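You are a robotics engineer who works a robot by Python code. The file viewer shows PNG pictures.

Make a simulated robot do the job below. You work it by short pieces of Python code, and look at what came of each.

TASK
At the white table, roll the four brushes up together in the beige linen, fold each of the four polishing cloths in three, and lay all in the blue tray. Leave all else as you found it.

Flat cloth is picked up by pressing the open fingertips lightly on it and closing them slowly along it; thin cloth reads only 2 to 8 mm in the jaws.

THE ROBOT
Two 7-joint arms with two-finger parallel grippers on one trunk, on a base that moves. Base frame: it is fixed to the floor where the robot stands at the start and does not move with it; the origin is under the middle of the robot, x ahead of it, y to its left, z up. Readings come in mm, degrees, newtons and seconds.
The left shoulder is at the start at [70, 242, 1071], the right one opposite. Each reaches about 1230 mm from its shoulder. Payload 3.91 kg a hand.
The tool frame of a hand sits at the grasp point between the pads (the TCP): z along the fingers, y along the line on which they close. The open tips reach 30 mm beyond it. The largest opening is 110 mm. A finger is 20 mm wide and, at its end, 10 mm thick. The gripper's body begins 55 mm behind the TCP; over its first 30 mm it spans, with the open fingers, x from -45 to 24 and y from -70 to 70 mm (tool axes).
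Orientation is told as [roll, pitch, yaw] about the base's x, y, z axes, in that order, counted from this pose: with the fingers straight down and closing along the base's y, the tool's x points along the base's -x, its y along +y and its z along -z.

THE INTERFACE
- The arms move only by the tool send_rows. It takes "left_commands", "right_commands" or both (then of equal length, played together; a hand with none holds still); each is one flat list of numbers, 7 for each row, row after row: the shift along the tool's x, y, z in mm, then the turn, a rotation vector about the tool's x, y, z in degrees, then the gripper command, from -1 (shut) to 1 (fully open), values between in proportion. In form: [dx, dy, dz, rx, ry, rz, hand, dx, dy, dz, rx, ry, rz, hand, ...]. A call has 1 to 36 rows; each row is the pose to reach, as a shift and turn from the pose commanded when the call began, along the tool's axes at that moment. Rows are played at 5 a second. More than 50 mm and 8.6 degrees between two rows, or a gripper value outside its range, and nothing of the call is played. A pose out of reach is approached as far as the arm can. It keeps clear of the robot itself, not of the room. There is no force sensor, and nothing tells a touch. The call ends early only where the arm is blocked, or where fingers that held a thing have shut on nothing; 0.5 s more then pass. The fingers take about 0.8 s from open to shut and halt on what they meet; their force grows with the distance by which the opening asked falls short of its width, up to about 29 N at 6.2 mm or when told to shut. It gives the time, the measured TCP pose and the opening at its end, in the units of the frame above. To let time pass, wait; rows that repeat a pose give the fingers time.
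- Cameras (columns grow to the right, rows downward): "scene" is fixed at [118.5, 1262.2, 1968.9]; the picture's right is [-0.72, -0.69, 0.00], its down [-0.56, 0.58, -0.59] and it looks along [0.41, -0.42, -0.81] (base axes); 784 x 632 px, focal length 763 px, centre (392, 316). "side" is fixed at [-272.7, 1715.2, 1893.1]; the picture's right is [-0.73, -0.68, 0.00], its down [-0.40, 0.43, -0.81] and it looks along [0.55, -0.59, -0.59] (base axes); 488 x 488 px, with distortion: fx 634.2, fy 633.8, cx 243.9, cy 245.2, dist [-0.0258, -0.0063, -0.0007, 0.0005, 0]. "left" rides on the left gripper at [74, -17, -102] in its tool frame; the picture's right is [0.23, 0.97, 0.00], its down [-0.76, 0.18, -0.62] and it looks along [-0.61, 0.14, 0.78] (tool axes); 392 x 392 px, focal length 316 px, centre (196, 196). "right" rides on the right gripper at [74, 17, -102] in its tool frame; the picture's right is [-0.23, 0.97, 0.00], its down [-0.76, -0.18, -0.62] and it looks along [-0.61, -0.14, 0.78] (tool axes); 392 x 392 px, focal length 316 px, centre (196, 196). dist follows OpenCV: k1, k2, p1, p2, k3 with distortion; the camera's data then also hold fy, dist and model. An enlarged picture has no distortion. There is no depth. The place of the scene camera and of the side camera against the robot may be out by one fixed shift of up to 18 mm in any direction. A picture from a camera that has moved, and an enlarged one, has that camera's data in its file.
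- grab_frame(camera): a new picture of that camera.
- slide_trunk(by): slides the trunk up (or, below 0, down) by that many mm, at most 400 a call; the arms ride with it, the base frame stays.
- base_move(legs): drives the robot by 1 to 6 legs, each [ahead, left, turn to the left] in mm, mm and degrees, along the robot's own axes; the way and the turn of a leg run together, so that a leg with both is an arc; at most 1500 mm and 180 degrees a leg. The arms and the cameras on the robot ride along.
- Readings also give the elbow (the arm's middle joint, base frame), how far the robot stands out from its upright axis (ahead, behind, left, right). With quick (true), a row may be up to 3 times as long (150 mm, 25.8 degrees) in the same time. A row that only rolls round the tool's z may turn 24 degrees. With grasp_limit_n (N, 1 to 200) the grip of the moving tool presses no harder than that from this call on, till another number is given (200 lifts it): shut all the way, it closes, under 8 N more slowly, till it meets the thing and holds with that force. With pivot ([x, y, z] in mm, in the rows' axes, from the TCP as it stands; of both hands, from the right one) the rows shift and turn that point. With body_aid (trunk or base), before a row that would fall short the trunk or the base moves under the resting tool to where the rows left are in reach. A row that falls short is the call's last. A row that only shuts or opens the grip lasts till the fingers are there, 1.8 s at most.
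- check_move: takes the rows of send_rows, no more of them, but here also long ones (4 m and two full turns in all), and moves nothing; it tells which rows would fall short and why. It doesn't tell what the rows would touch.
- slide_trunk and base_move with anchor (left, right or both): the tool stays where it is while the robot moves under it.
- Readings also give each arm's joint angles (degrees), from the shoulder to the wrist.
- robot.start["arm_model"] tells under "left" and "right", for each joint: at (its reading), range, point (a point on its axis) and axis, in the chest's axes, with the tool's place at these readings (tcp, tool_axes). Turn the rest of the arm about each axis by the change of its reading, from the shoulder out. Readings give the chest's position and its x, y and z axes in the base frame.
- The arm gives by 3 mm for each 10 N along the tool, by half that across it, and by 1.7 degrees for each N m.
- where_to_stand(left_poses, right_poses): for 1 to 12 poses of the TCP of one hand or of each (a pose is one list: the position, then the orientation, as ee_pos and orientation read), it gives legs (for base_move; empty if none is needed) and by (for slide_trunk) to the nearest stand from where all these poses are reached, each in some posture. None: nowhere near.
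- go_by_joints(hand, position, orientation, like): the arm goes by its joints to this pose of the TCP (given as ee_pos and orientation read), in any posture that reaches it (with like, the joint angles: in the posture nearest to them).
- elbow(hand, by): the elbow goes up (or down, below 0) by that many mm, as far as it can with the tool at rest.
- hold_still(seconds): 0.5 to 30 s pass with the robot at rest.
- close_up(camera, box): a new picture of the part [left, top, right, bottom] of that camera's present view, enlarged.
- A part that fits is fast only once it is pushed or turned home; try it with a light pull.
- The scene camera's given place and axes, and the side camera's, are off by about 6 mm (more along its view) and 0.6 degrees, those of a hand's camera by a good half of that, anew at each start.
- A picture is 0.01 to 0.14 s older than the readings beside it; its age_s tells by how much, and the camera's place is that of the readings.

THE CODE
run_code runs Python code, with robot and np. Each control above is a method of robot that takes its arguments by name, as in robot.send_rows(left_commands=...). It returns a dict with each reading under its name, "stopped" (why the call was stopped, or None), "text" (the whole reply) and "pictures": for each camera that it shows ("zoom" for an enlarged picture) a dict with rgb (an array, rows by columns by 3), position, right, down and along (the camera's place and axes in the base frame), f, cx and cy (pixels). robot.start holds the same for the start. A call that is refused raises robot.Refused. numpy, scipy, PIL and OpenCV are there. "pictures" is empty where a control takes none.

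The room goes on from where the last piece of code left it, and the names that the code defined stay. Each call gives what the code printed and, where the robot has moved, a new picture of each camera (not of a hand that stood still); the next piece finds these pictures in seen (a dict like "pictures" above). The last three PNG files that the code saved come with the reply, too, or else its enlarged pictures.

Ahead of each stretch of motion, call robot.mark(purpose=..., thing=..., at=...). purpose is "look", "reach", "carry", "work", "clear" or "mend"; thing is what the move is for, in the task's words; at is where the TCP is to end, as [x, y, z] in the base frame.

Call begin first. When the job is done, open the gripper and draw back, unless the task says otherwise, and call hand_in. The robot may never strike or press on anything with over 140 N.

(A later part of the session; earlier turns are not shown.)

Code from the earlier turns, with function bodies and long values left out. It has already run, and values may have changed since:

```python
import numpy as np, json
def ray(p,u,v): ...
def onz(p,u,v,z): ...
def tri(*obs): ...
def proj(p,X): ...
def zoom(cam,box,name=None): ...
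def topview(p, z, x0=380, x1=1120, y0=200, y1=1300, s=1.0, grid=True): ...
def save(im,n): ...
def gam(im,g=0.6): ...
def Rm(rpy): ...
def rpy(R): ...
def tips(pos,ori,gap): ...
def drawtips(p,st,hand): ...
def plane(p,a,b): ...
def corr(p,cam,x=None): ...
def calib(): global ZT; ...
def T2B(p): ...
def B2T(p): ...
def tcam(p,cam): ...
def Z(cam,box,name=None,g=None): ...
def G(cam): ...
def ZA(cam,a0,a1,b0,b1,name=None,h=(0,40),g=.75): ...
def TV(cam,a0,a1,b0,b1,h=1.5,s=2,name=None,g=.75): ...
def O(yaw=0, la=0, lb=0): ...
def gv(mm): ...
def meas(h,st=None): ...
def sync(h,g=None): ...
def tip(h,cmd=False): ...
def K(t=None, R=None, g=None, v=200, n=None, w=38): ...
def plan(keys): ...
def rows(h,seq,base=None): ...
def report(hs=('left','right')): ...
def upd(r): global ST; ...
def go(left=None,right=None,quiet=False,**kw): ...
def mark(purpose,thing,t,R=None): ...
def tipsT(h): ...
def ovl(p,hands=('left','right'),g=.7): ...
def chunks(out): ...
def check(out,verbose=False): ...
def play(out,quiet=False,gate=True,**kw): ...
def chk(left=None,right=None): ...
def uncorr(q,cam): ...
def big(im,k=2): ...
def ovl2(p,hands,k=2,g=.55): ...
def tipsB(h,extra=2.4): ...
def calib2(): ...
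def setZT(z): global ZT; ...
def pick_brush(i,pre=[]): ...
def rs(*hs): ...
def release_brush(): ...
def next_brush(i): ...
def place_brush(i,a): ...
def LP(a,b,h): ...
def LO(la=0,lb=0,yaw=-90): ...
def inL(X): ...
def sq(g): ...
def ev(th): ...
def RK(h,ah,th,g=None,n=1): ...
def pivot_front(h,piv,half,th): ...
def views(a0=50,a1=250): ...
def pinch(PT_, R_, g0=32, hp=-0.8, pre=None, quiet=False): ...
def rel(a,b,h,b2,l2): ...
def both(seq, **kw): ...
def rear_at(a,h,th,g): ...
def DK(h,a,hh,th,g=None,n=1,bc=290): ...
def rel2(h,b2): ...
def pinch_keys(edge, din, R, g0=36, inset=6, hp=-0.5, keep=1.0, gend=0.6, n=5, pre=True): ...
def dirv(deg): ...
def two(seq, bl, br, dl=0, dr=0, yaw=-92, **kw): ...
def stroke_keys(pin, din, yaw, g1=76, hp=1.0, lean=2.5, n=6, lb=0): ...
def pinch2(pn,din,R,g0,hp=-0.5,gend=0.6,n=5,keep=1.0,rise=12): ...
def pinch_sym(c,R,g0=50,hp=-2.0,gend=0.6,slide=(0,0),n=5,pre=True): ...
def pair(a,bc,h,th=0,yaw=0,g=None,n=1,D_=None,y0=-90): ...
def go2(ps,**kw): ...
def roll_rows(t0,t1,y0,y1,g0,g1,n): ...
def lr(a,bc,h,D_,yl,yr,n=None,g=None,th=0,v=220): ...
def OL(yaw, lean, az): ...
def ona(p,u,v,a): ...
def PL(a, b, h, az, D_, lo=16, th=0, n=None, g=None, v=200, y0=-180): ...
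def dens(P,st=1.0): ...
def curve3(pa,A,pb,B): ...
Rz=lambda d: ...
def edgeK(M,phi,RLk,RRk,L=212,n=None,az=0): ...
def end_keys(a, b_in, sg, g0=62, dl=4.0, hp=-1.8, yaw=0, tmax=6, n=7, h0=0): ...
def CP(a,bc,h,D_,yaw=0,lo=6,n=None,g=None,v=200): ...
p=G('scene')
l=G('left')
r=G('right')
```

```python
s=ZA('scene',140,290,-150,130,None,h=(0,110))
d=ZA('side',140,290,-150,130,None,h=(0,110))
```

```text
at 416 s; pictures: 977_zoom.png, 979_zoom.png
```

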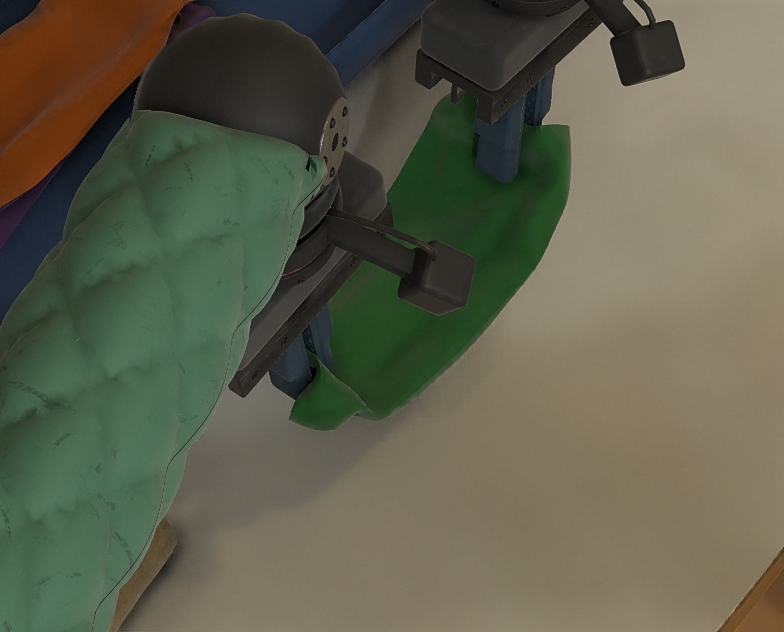

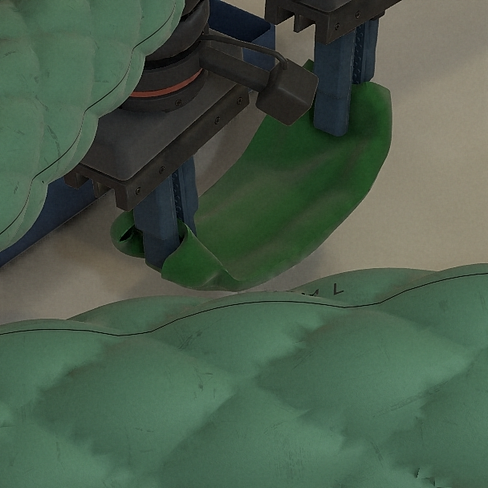

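```python
near_s=[(380,419),(410,400),(440,373),(470,345),(505,303),(540,260),(568,195),(570,127)]
Lnear=[(437/2,125/2),(400/2,75/2),(340/2,47/2),(290/2,28/2),(215/2,2/2)]
Rnear=[((1043-784)/2,298/2),((1100-784)/2,195/2),((1150-784)/2,130/2),((1280-784)/2,48/2),((1420-784)/2,2/2)]
print(curve3(l,Lnear,s,near_s));print(curve3(r,Rnear,s,near_s))
Lfar=[(0,146),(50,153),(100,165),(150,187)]
Rfar=[(392,149),(350,160),(290,178),(255,195)]
for u,v in Lfar: print('L',ona(l,u,v,258))
for u,v in Rfar: print('R',ona(r,u,v,258))
for u,v in near_s: print('S',ona(s,u,v,172))
```

```text
[[array([173.,  68.,  88.])], [array([171.,  60.,  82.])], [array([170.,  47.,  77.])], [array([170.,  36.,  74.])], [array([170.,  20.,  71.])]]
[[array([ 195., -121.,  101.])], [array([ 283., -134., -208.]), array([ 184., -105.,   83.])], [array([189., -91.,  27.])], [array([168., -62.,  76.])], [array([163., -39.,  89.]), array([156., -54., 125.])]]
L [258. -39.  66.]
L [258. -12.  60.]
L [258.  17.  60.]
L [258.  50.  69.]
R [258.  18.  61.]
R [258.  -7.  62.]
R [258. -45.  64.]
R [258. -69.  72.]
S [172.  65.  82.]
S [172.  42.  71.]
S [172.  18.  66.]
S [172.  -7.  62.]
S [172. -36.  65.]
S [172. -66.  69.]
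S [172. -88. 100.]
S [172. -86. 156.]
at 416 s; pictures: none, as the robot has not moved
```

```python
s1=ZA('scene',420,550,50,145,'s1.png',h=(0,45))
s2=ZA('scene',420,550,-150,-60,'s2.png',h=(0,45))
d1=ZA('side',420,550,-140,140,'d1.png',h=(0,45))
```

```text
at 416 s; pictures: s1.png, s2.png, d1.png
```

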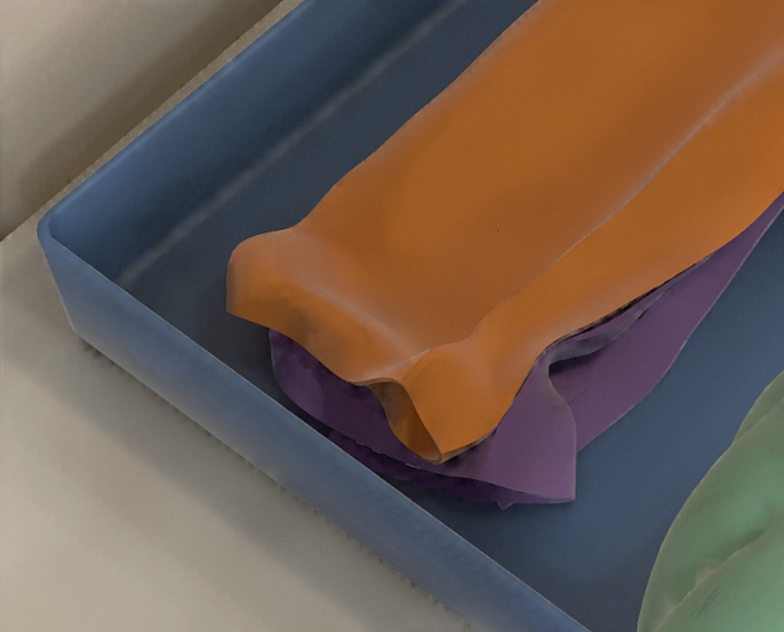

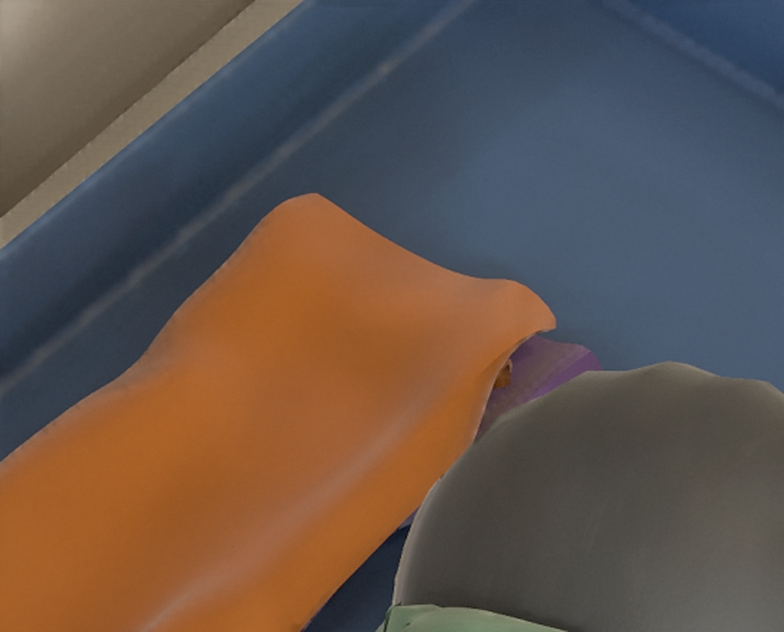

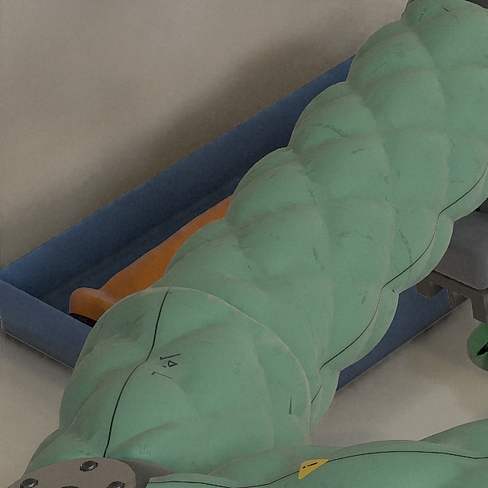

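```python
go2([CP(320,-10,96,169,lo=6,n=3),CP(430,-7,96,171,yaw=-0.5,lo=5,n=3),CP(478,-5,78,172,yaw=-1,lo=4,n=2),CP(490,-5,58,172,yaw=-1,lo=3,n=2),CP(490,-5,46,172,yaw=-1,lo=3,n=1)])
l=G('left');r=G('right')
save(np.hstack([big(gam(l['rgb'],.75),2),big(gam(r['rgb'],.75),2)]),'h.png')
s=ZA('scene',420,560,-150,140,'s.png',h=(0,60))
d=ZA('side',420,560,-150,140,'d.png',h=(0,60))
```

```text
t 418.4
left tip [491.5  81.5  45.2] err [ 0.   0.6 -0.8] 0.1 gap 4.2 J [80, 22, -91, 64, 85, -79, 41] elb [ 87. 396. 356.]
right tip [488.5 -90.6  45.5] err [ 0.1  0.3 -0.5] 0.3 gap 8.1 J [85, 20, -100, 64, -87, 74, -135] elb [ 101. -415.  392.]
at 418 s; pictures: scene, right, left, side, h.png, s.png, d.png
```

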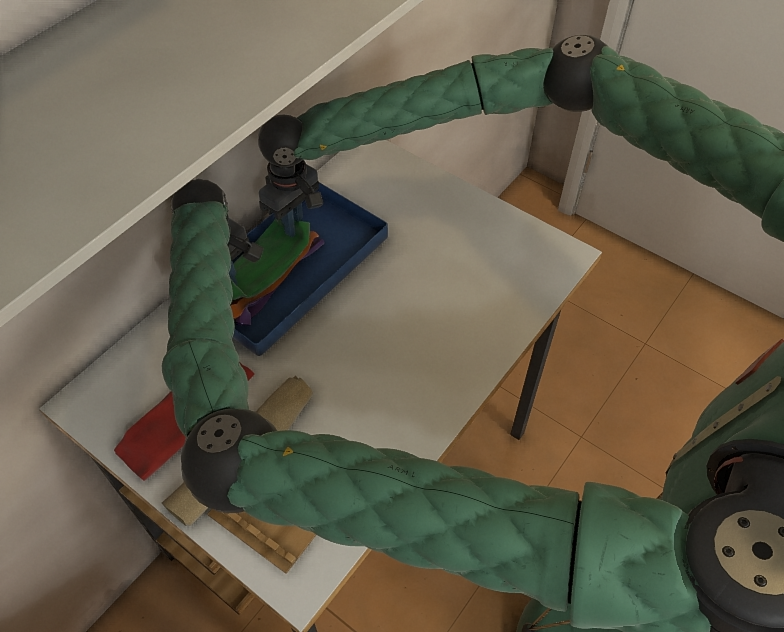

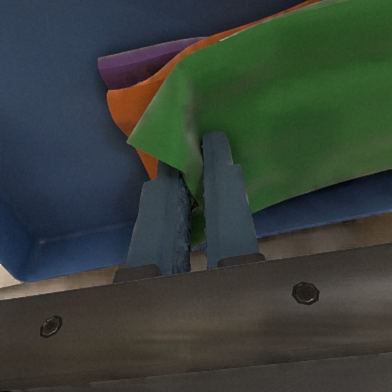

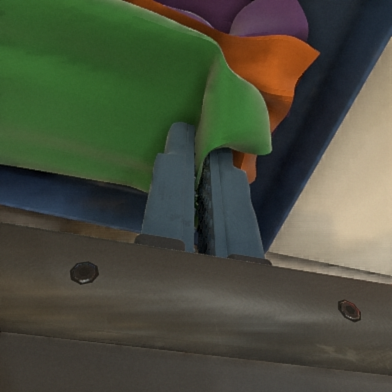

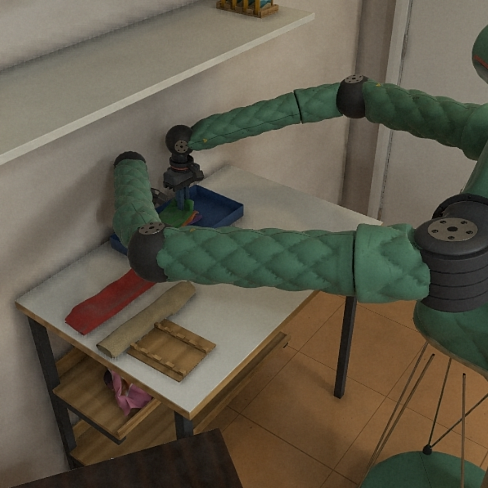

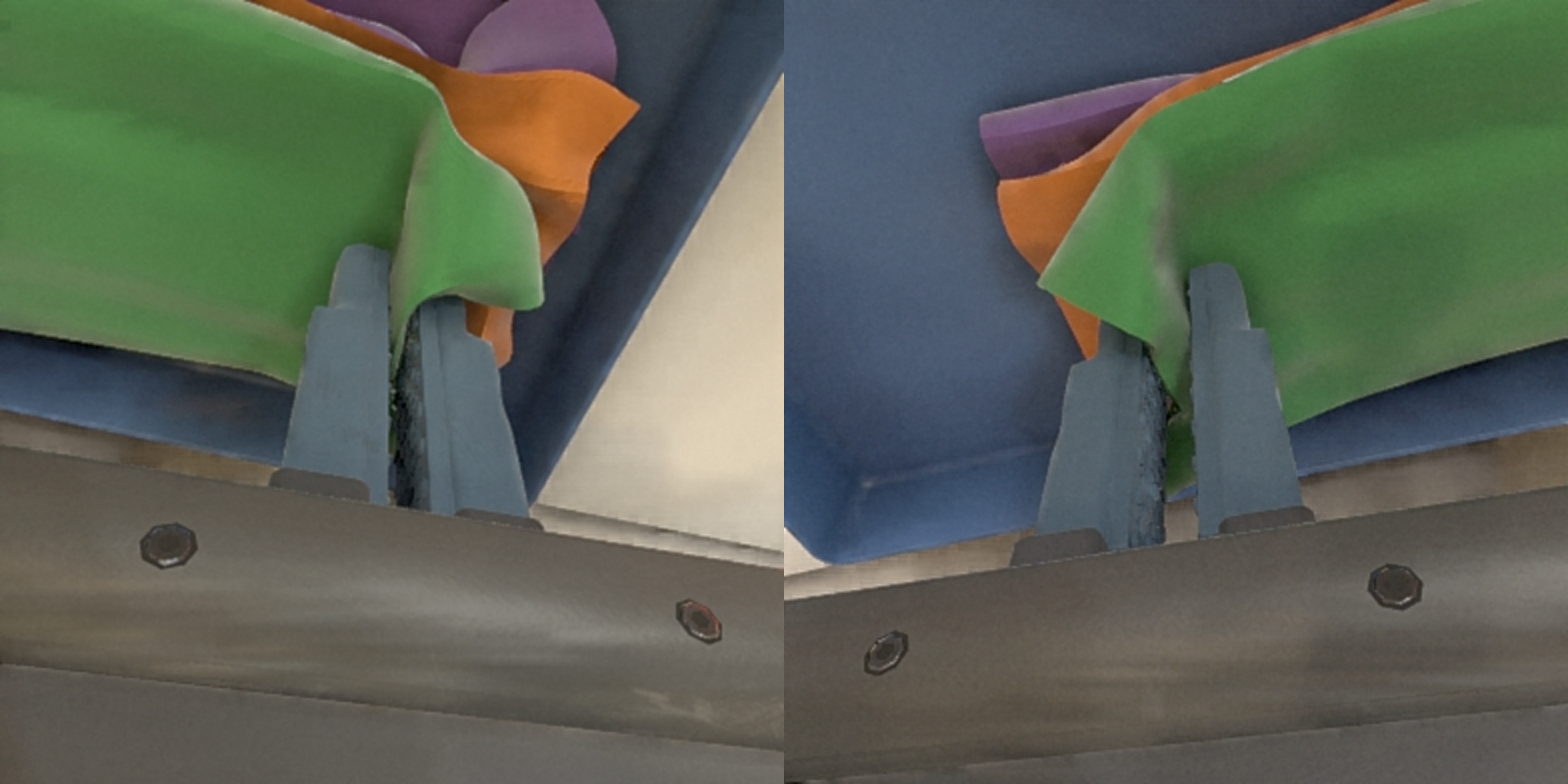

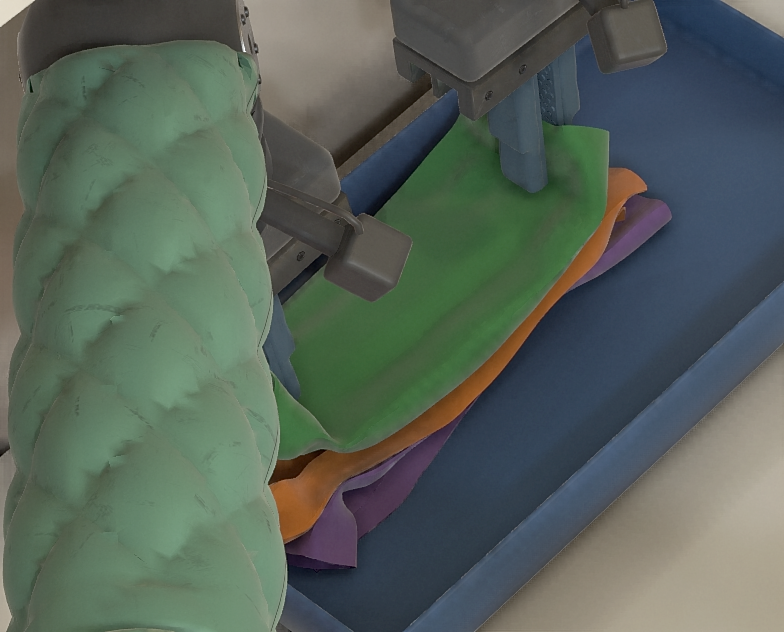

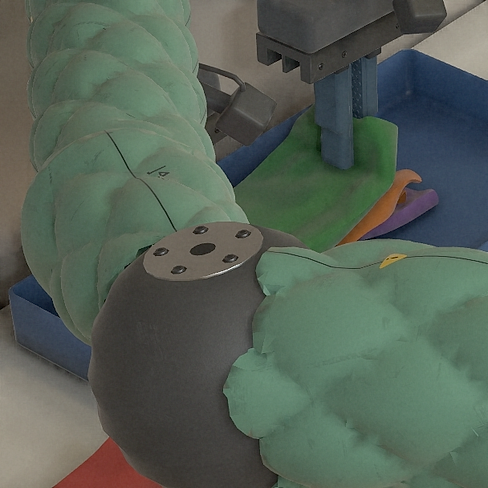

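```python
mark('clear','green polishing cloth (folded)',[490,100,75])
RL=Rz(-1)@O(0,0,2);RR=Rz(-1)@O(0,0,-2)
L=[K([491.5,83,46],RL,g=16,n=1),K([491.5,92,48],RL,g=40,n=1),K([491.5,99,51],RL,g=56,n=1),K([491.5,100,56],RL,n=1),K([491,101,66],RL,n=1),K([488,102,76],RL,n=1),K(n=4)]
Rr=[K(n=2),K([488.3,-96,45],RR,n=1),K([488,-105,44],RR,n=1),K([488,-112,44],RR,n=1),K([488,-114,44],RR,g=20,n=1),K([488,-123,46],RR,g=42,n=1),K([488,-131,50],RR,g=58,n=1),K([487,-133,62],RR,n=1),K([485,-133,76],RR,n=1)]
go(left=L,right=Rr)
l=G('left');r=G('right')
save(np.hstack([big(gam(l['rgb'],.75),2),big(gam(r['rgb'],.75),2)]),'h.png')
s=ZA('scene',420,560,-180,140,'s.png',h=(0,60))
d=ZA('side',420,560,-180,140,'d.png',h=(0,60))
```

```text
t 421.5
left tip [488.6 102.8  75.4] err [ 0.7  0.7 -0.6] 0.2 gap 55.4 J [81, 24, -90, 66, 85, -82, 41] elb [ 83. 415. 368.]
right tip [ 485.3 -132.7   75.8] err [ 0.4  0.3 -0.2] 0.2 gap 57.7 J [87, 24, -101, 67, -86, 76, -136] elb [  92. -448.  414.]
at 421 s; pictures: scene, right, left, side, h.png, s.png, d.png
```

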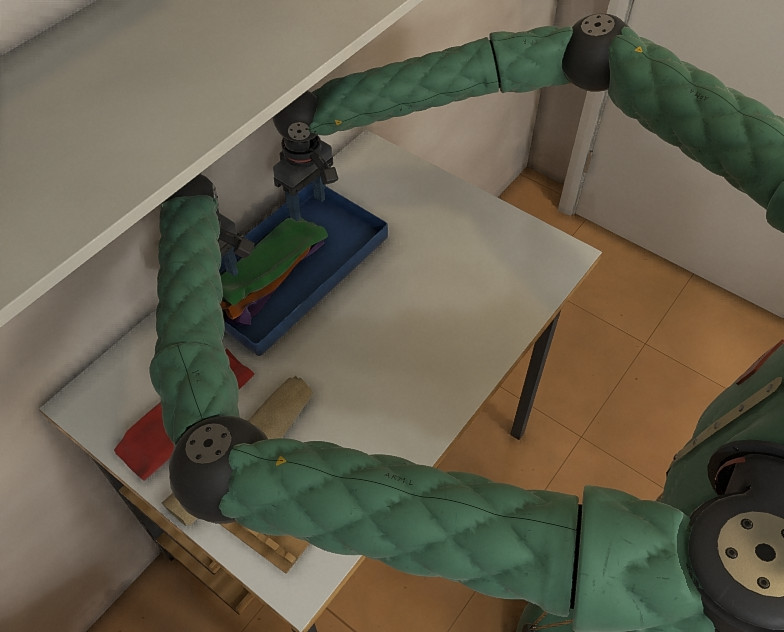

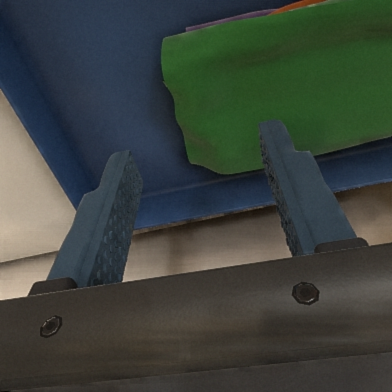

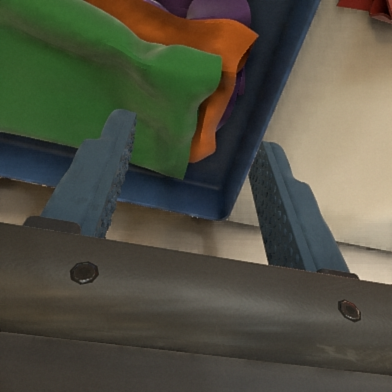

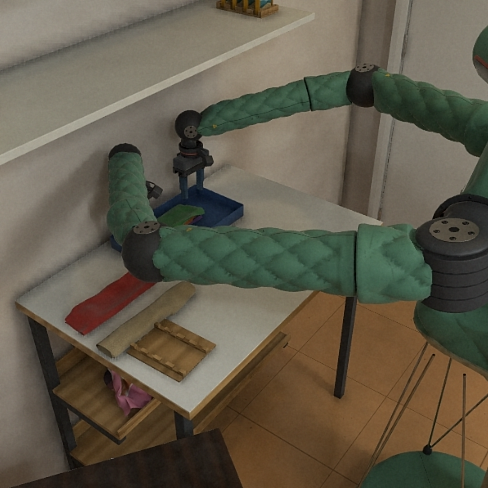

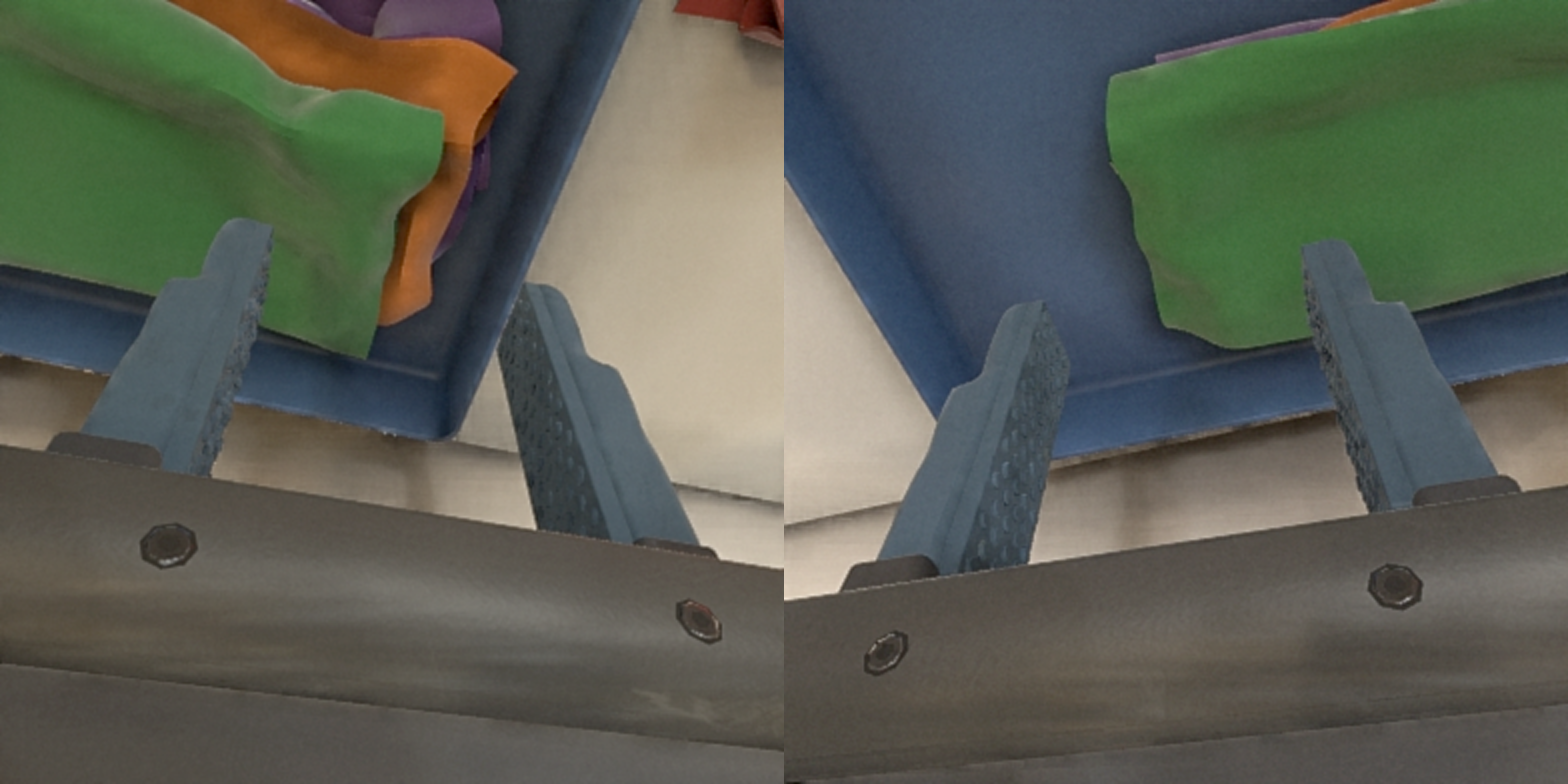

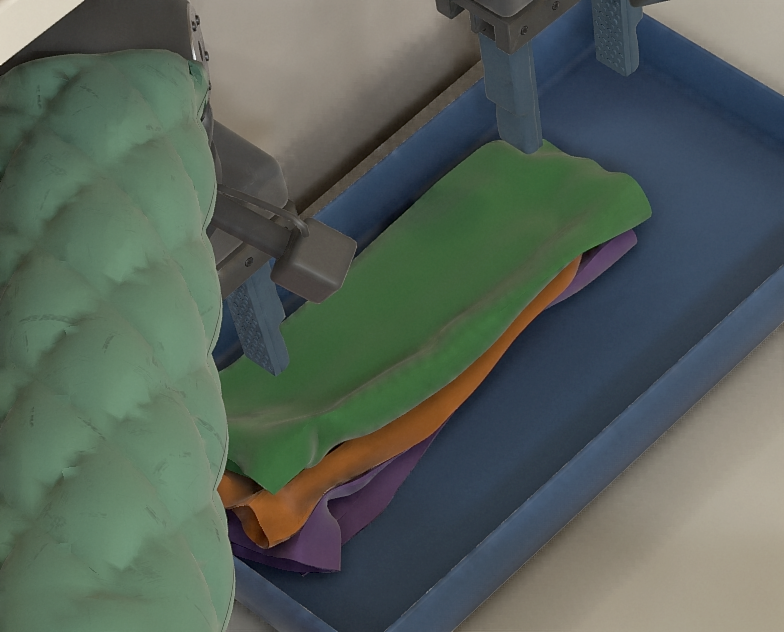

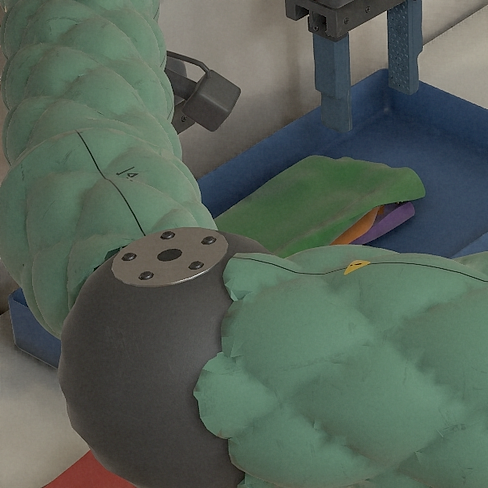

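```python
mark('reach','red polishing cloth (folded)',[391,400,0])
L=[K([455,230,84],O(0,0,2),g=58,n=4),K([405,365,70],O(0,0,3),g=60,n=4),K([391,404,48],O(0,0,3),g=60,n=2)]
Rr=[K([455,5,86],O(0,0,-2),g=58,n=4),K([405,160,78],O(0,0,-3),g=60,n=4),K([391,198,52],O(0,0,-3),g=60,n=2)]
try: print(chk(left=L,right=Rr))
except Exception as e: print(e)
```

```text
10 rows: every row is in reach
True
at 421 s; pictures: scene, side
```

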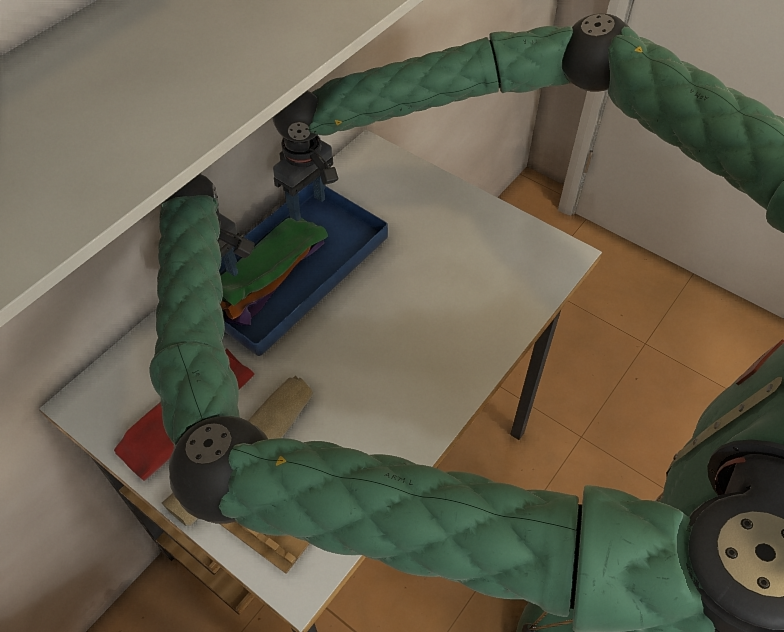

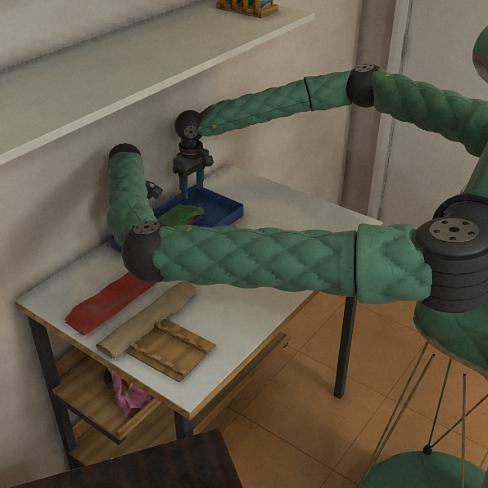

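```python
go(left=L,right=Rr)
l=G('left');r=G('right')
save(np.hstack([big(gam(l['rgb'],.75),2),big(gam(r['rgb'],.75),2)]),'h.png')
a_=gam(topview(l,2,320,470,340,470,4),.75);b_=gam(topview(r,2,320,470,120,250,4),.75)
save(np.hstack([a_,b_]),'tv.png')
s=ZA('scene',350,570,-180,220,'s.png',h=(0,60))
```

```text
t 424.6
left tip [391.2 405.5  47.6] err [ 0.2  1.4 -0.4] 0.2 gap 58.5 J [78, 52, -90, 82, 86, -78, 30] elb [-64. 626. 372.]
right tip [391.4 198.2  51.5] err [ 0.6  0.3 -0.5] 0.4 gap 57.7 J [84, 1, -101, 63, -89, 75, -118] elb [ 122. -233.  388.]
at 425 s; pictures: scene, right, left, side, h.png, tv.png, s.png
```

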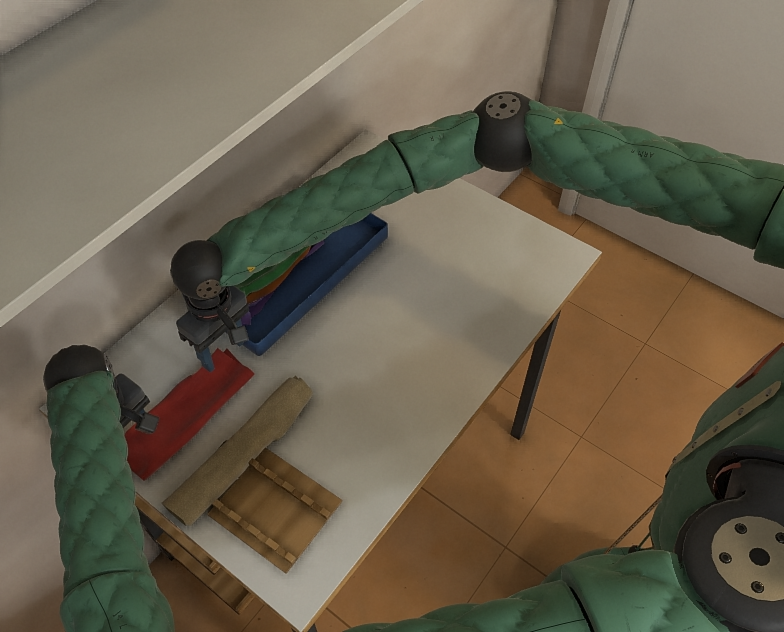

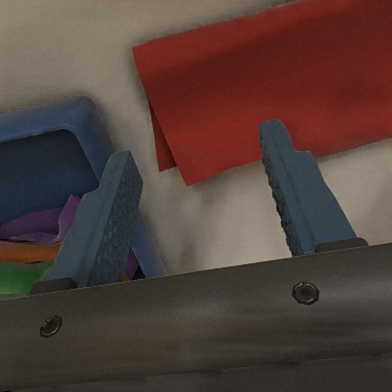

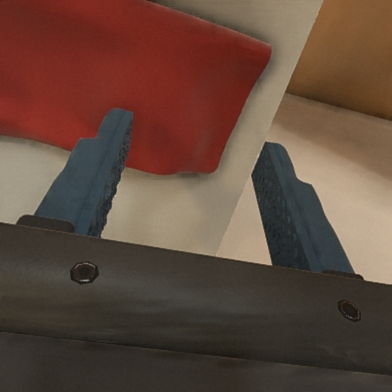

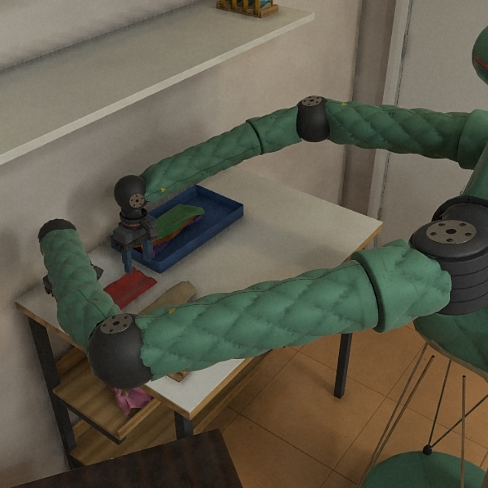

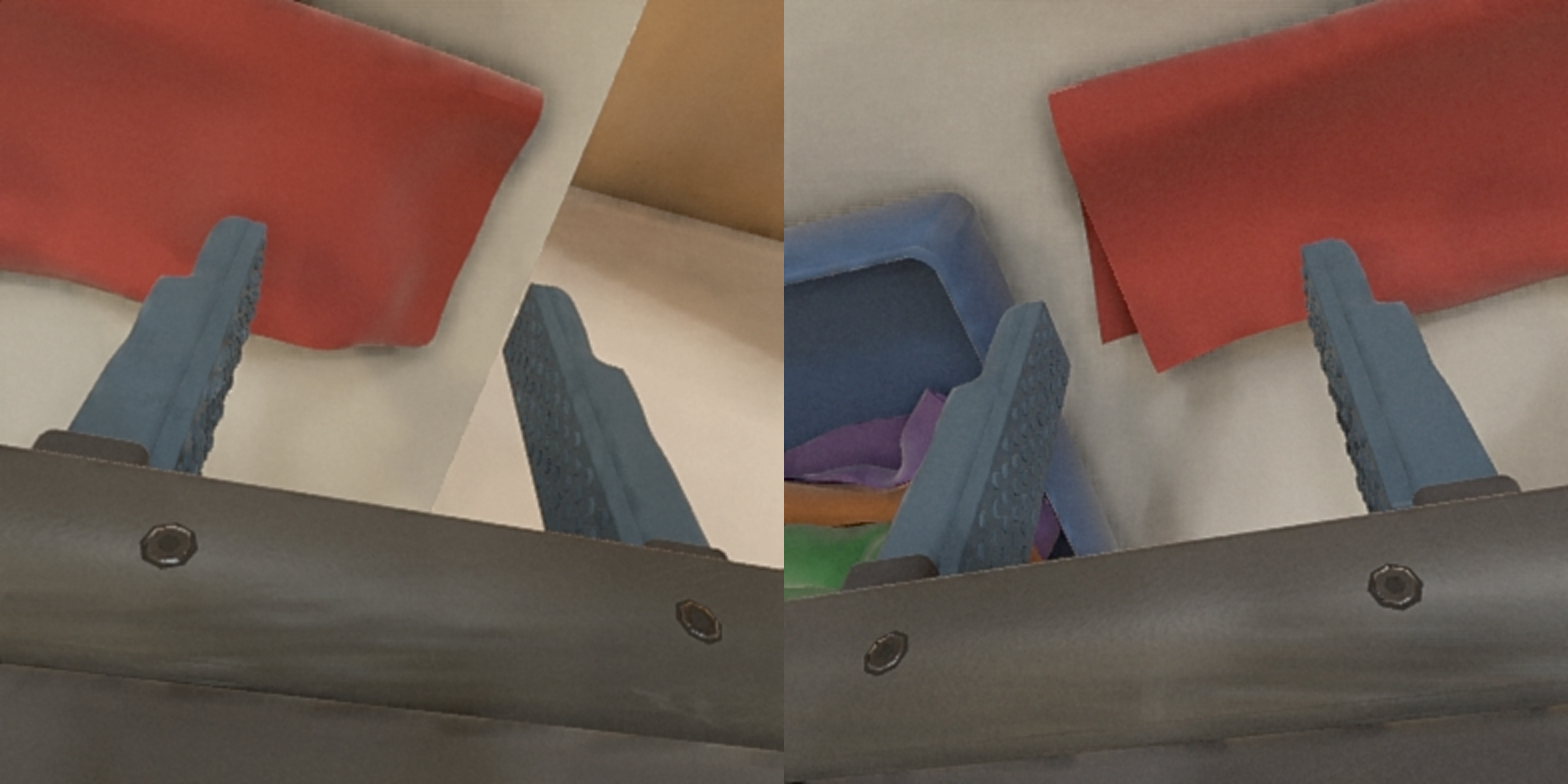

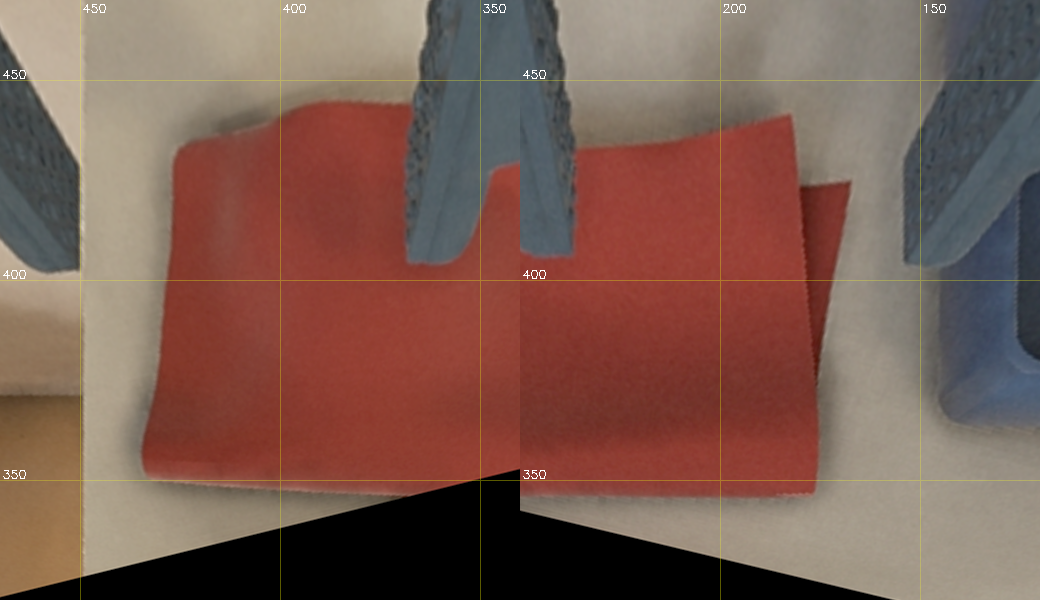

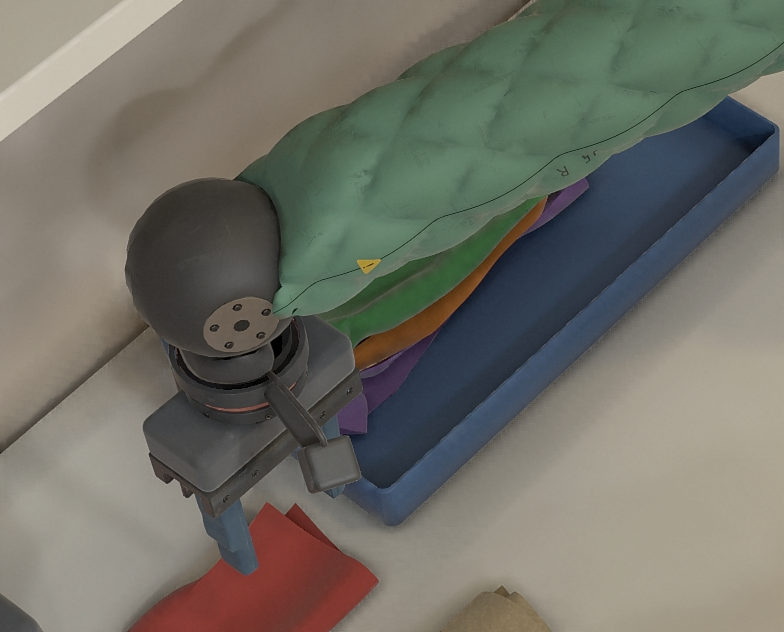

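```python
for u,v in [(935,268),(955,305),(980,360),(1045,497),(1070,550)]:
    print('rim inner',onz(r,(u-784)/2,v/2,43).round(1))
for u,v in [(975,215),(1000,280),(1075,460),(1112,550)]:
    print('base',onz(r,(u-784)/2,v/2,0).round(1))
for u,v in [(1038,302),(1010,308),(995,330),(980,378),(952,390),(930,450),(880,560),(940,560)]:
    print('finger',ona(r,(u-784)/2,v/2,381.4))
```

```text
rim inner [368.7 145.1  43. ]
rim inner [379.1 145.3  43. ]
rim inner [395.9 144.4  43. ]
rim inner [449.5 142.5  43. ]
rim inner [476.3 141.5  43. ]
base [372.8 144.    0. ]
base [394.5 142.8   0. ]
base [474.9 140.3   0. ]
base [531.9 138.3   0. ]
finger [381. 166.  47.]
finger [381. 159.  47.]
finger [381. 157.  56.]
finger [381. 157.  75.]
finger [381. 152.  77.]
finger [381. 152.  95.]
finger [381. 151. 119.]
finger [381. 161. 121.]
at 425 s; pictures: none, as the robot has not moved
```

```python
mark('reach','red polishing cloth (folded)',[391,379,0])
go(left=end_keys(391,375,1,g0=59,dl=3), right=end_keys(389,227.5,-1,g0=58,dl=3))
l=G('left');r=G('right')
save(np.hstack([big(gam(l['rgb'],.75),2),big(gam(r['rgb'],.75),2)]),'h.png')
s=ZA('scene',330,460,150,450,'s.png')
d=ZA('side',330,460,150,450,'d.png')
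```

```text
t 427.6
left tip [391.7 379.1   2.3] err [0.7 1.7 1.1] 0.3 gap 8.4 J [75, 50, -90, 80, 87, -74, 29] elb [-56. 614. 348.]
right tip [390.  224.1   2.1] err [ 1.1 -0.7  1. ] 0.5 gap 10.1 J [81, -2, -101, 58, -90, 71, -119] elb [ 115. -209.  354.]
at 428 s; pictures: scene, right, left, side, h.png, s.png, d.png
```

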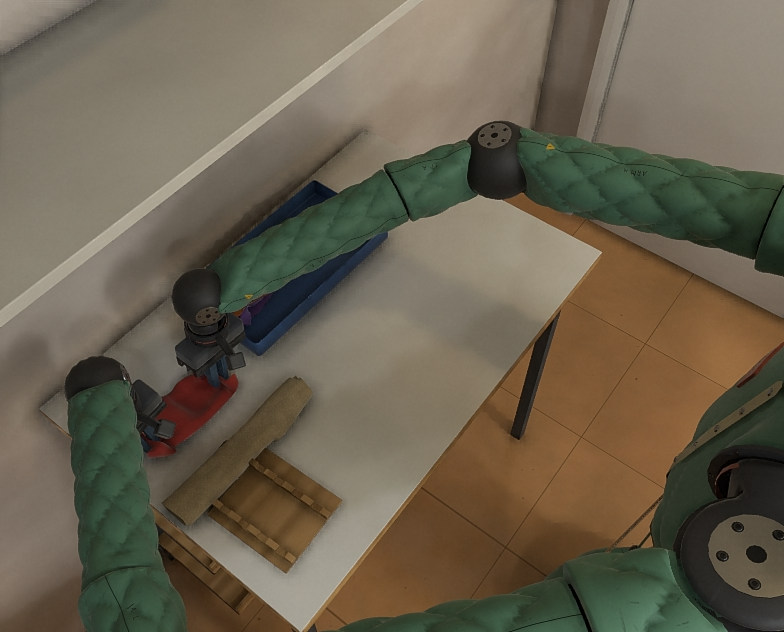

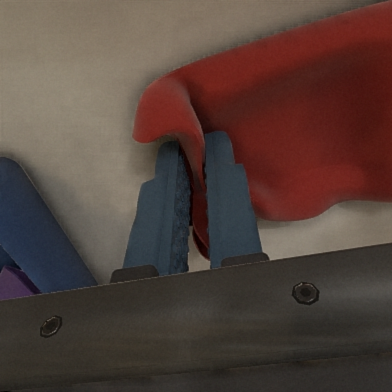

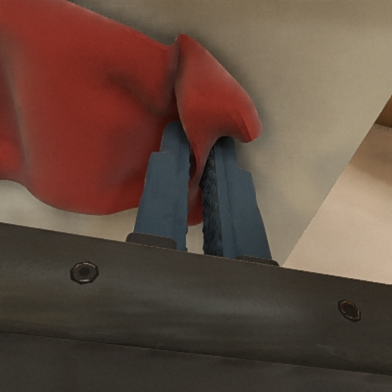

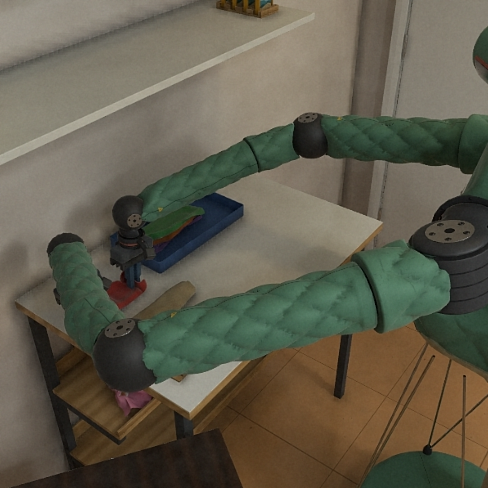

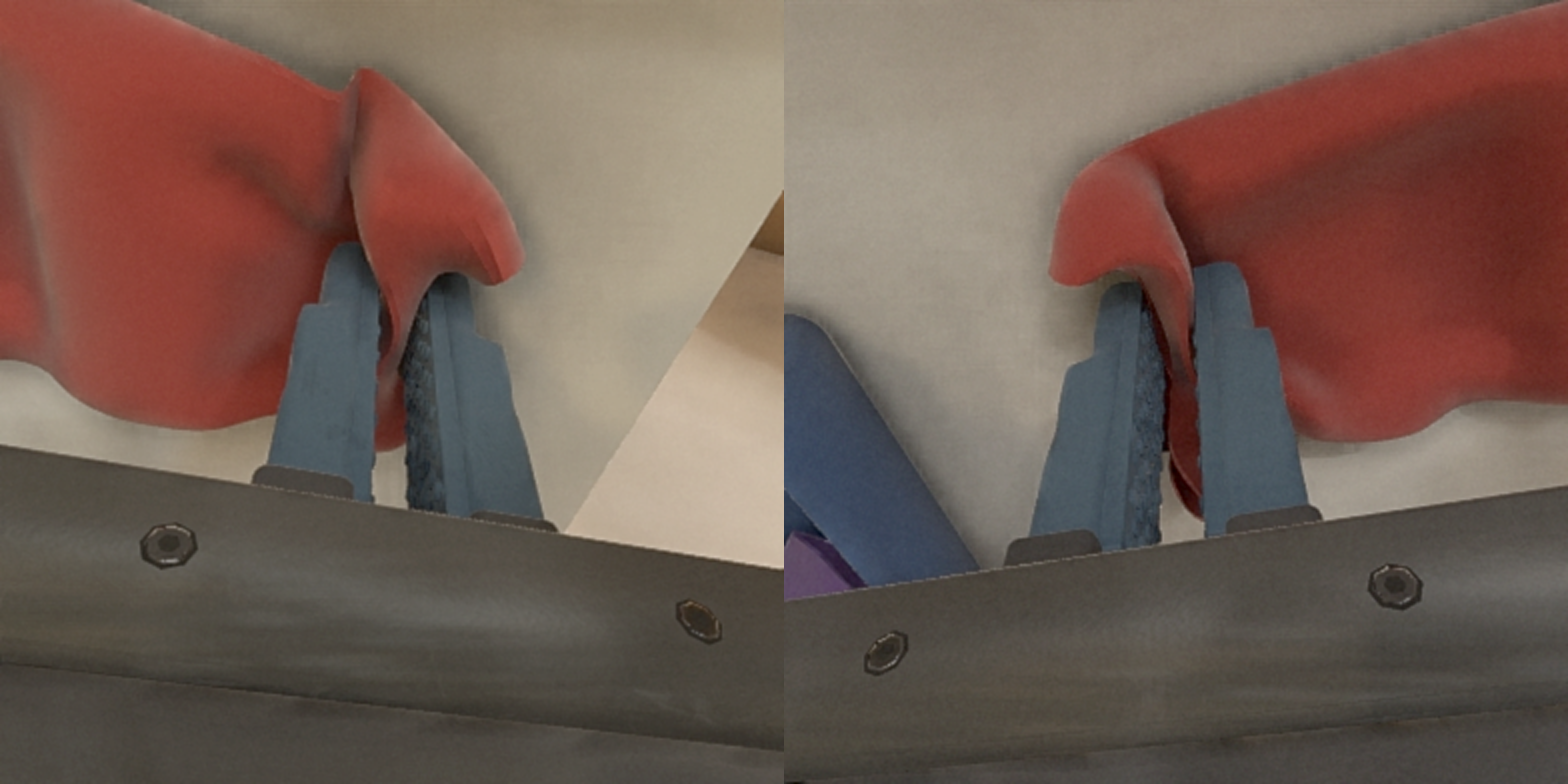

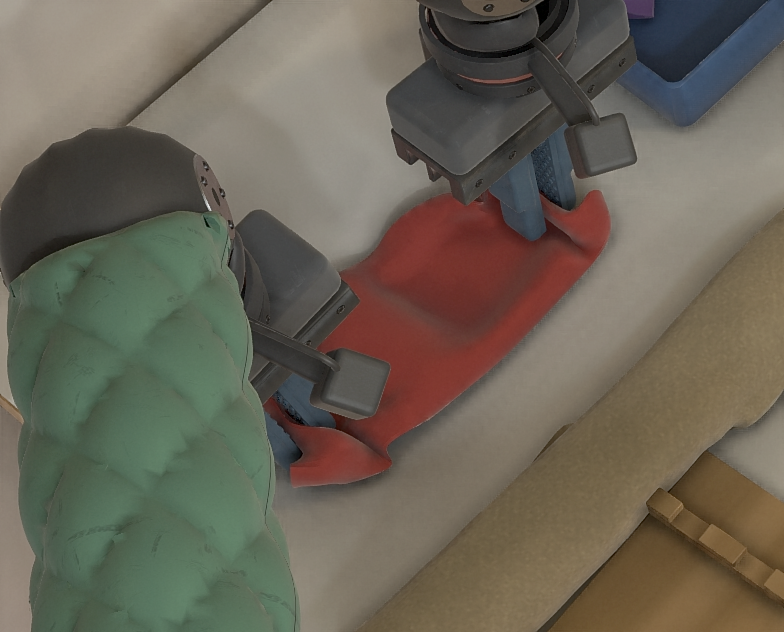

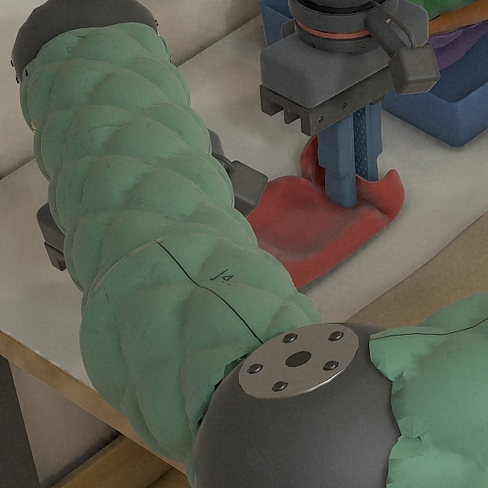

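```python
mark('carry','red polishing cloth (folded)',[492,60,50])
go2([CP(391,301.5,14,158,lo=5,n=2),CP(392,300,50,162,lo=6,n=2),CP(402,280,98,165,lo=6,n=3)])
l=G('left');r=G('right')
save(np.hstack([big(gam(l['rgb'],.75),2),big(gam(r['rgb'],.75),2)]),'h.png')
s=ZA('scene',340,470,150,420,'s.png',h=(0,120))
d=ZA('side',340,470,150,420,'d.png',h=(0,120))
```

```text
t 430.1
left tip [402.  362.   98.9] err [ 0.  -0.6  0.9] 0.2 gap 8.1 J [80, 50, -88, 83, 89, -80, 32] elb [-49. 615. 388.]
right tip [402.9 197.4  98.2] err [ 0.9 -0.   0.2] 0.1 gap 8.4 J [86, 2, -98, 64, -87, 75, -119] elb [ 124. -247.  408.]
at 430 s; pictures: scene, right, left, side, h.png, s.png, d.png
```

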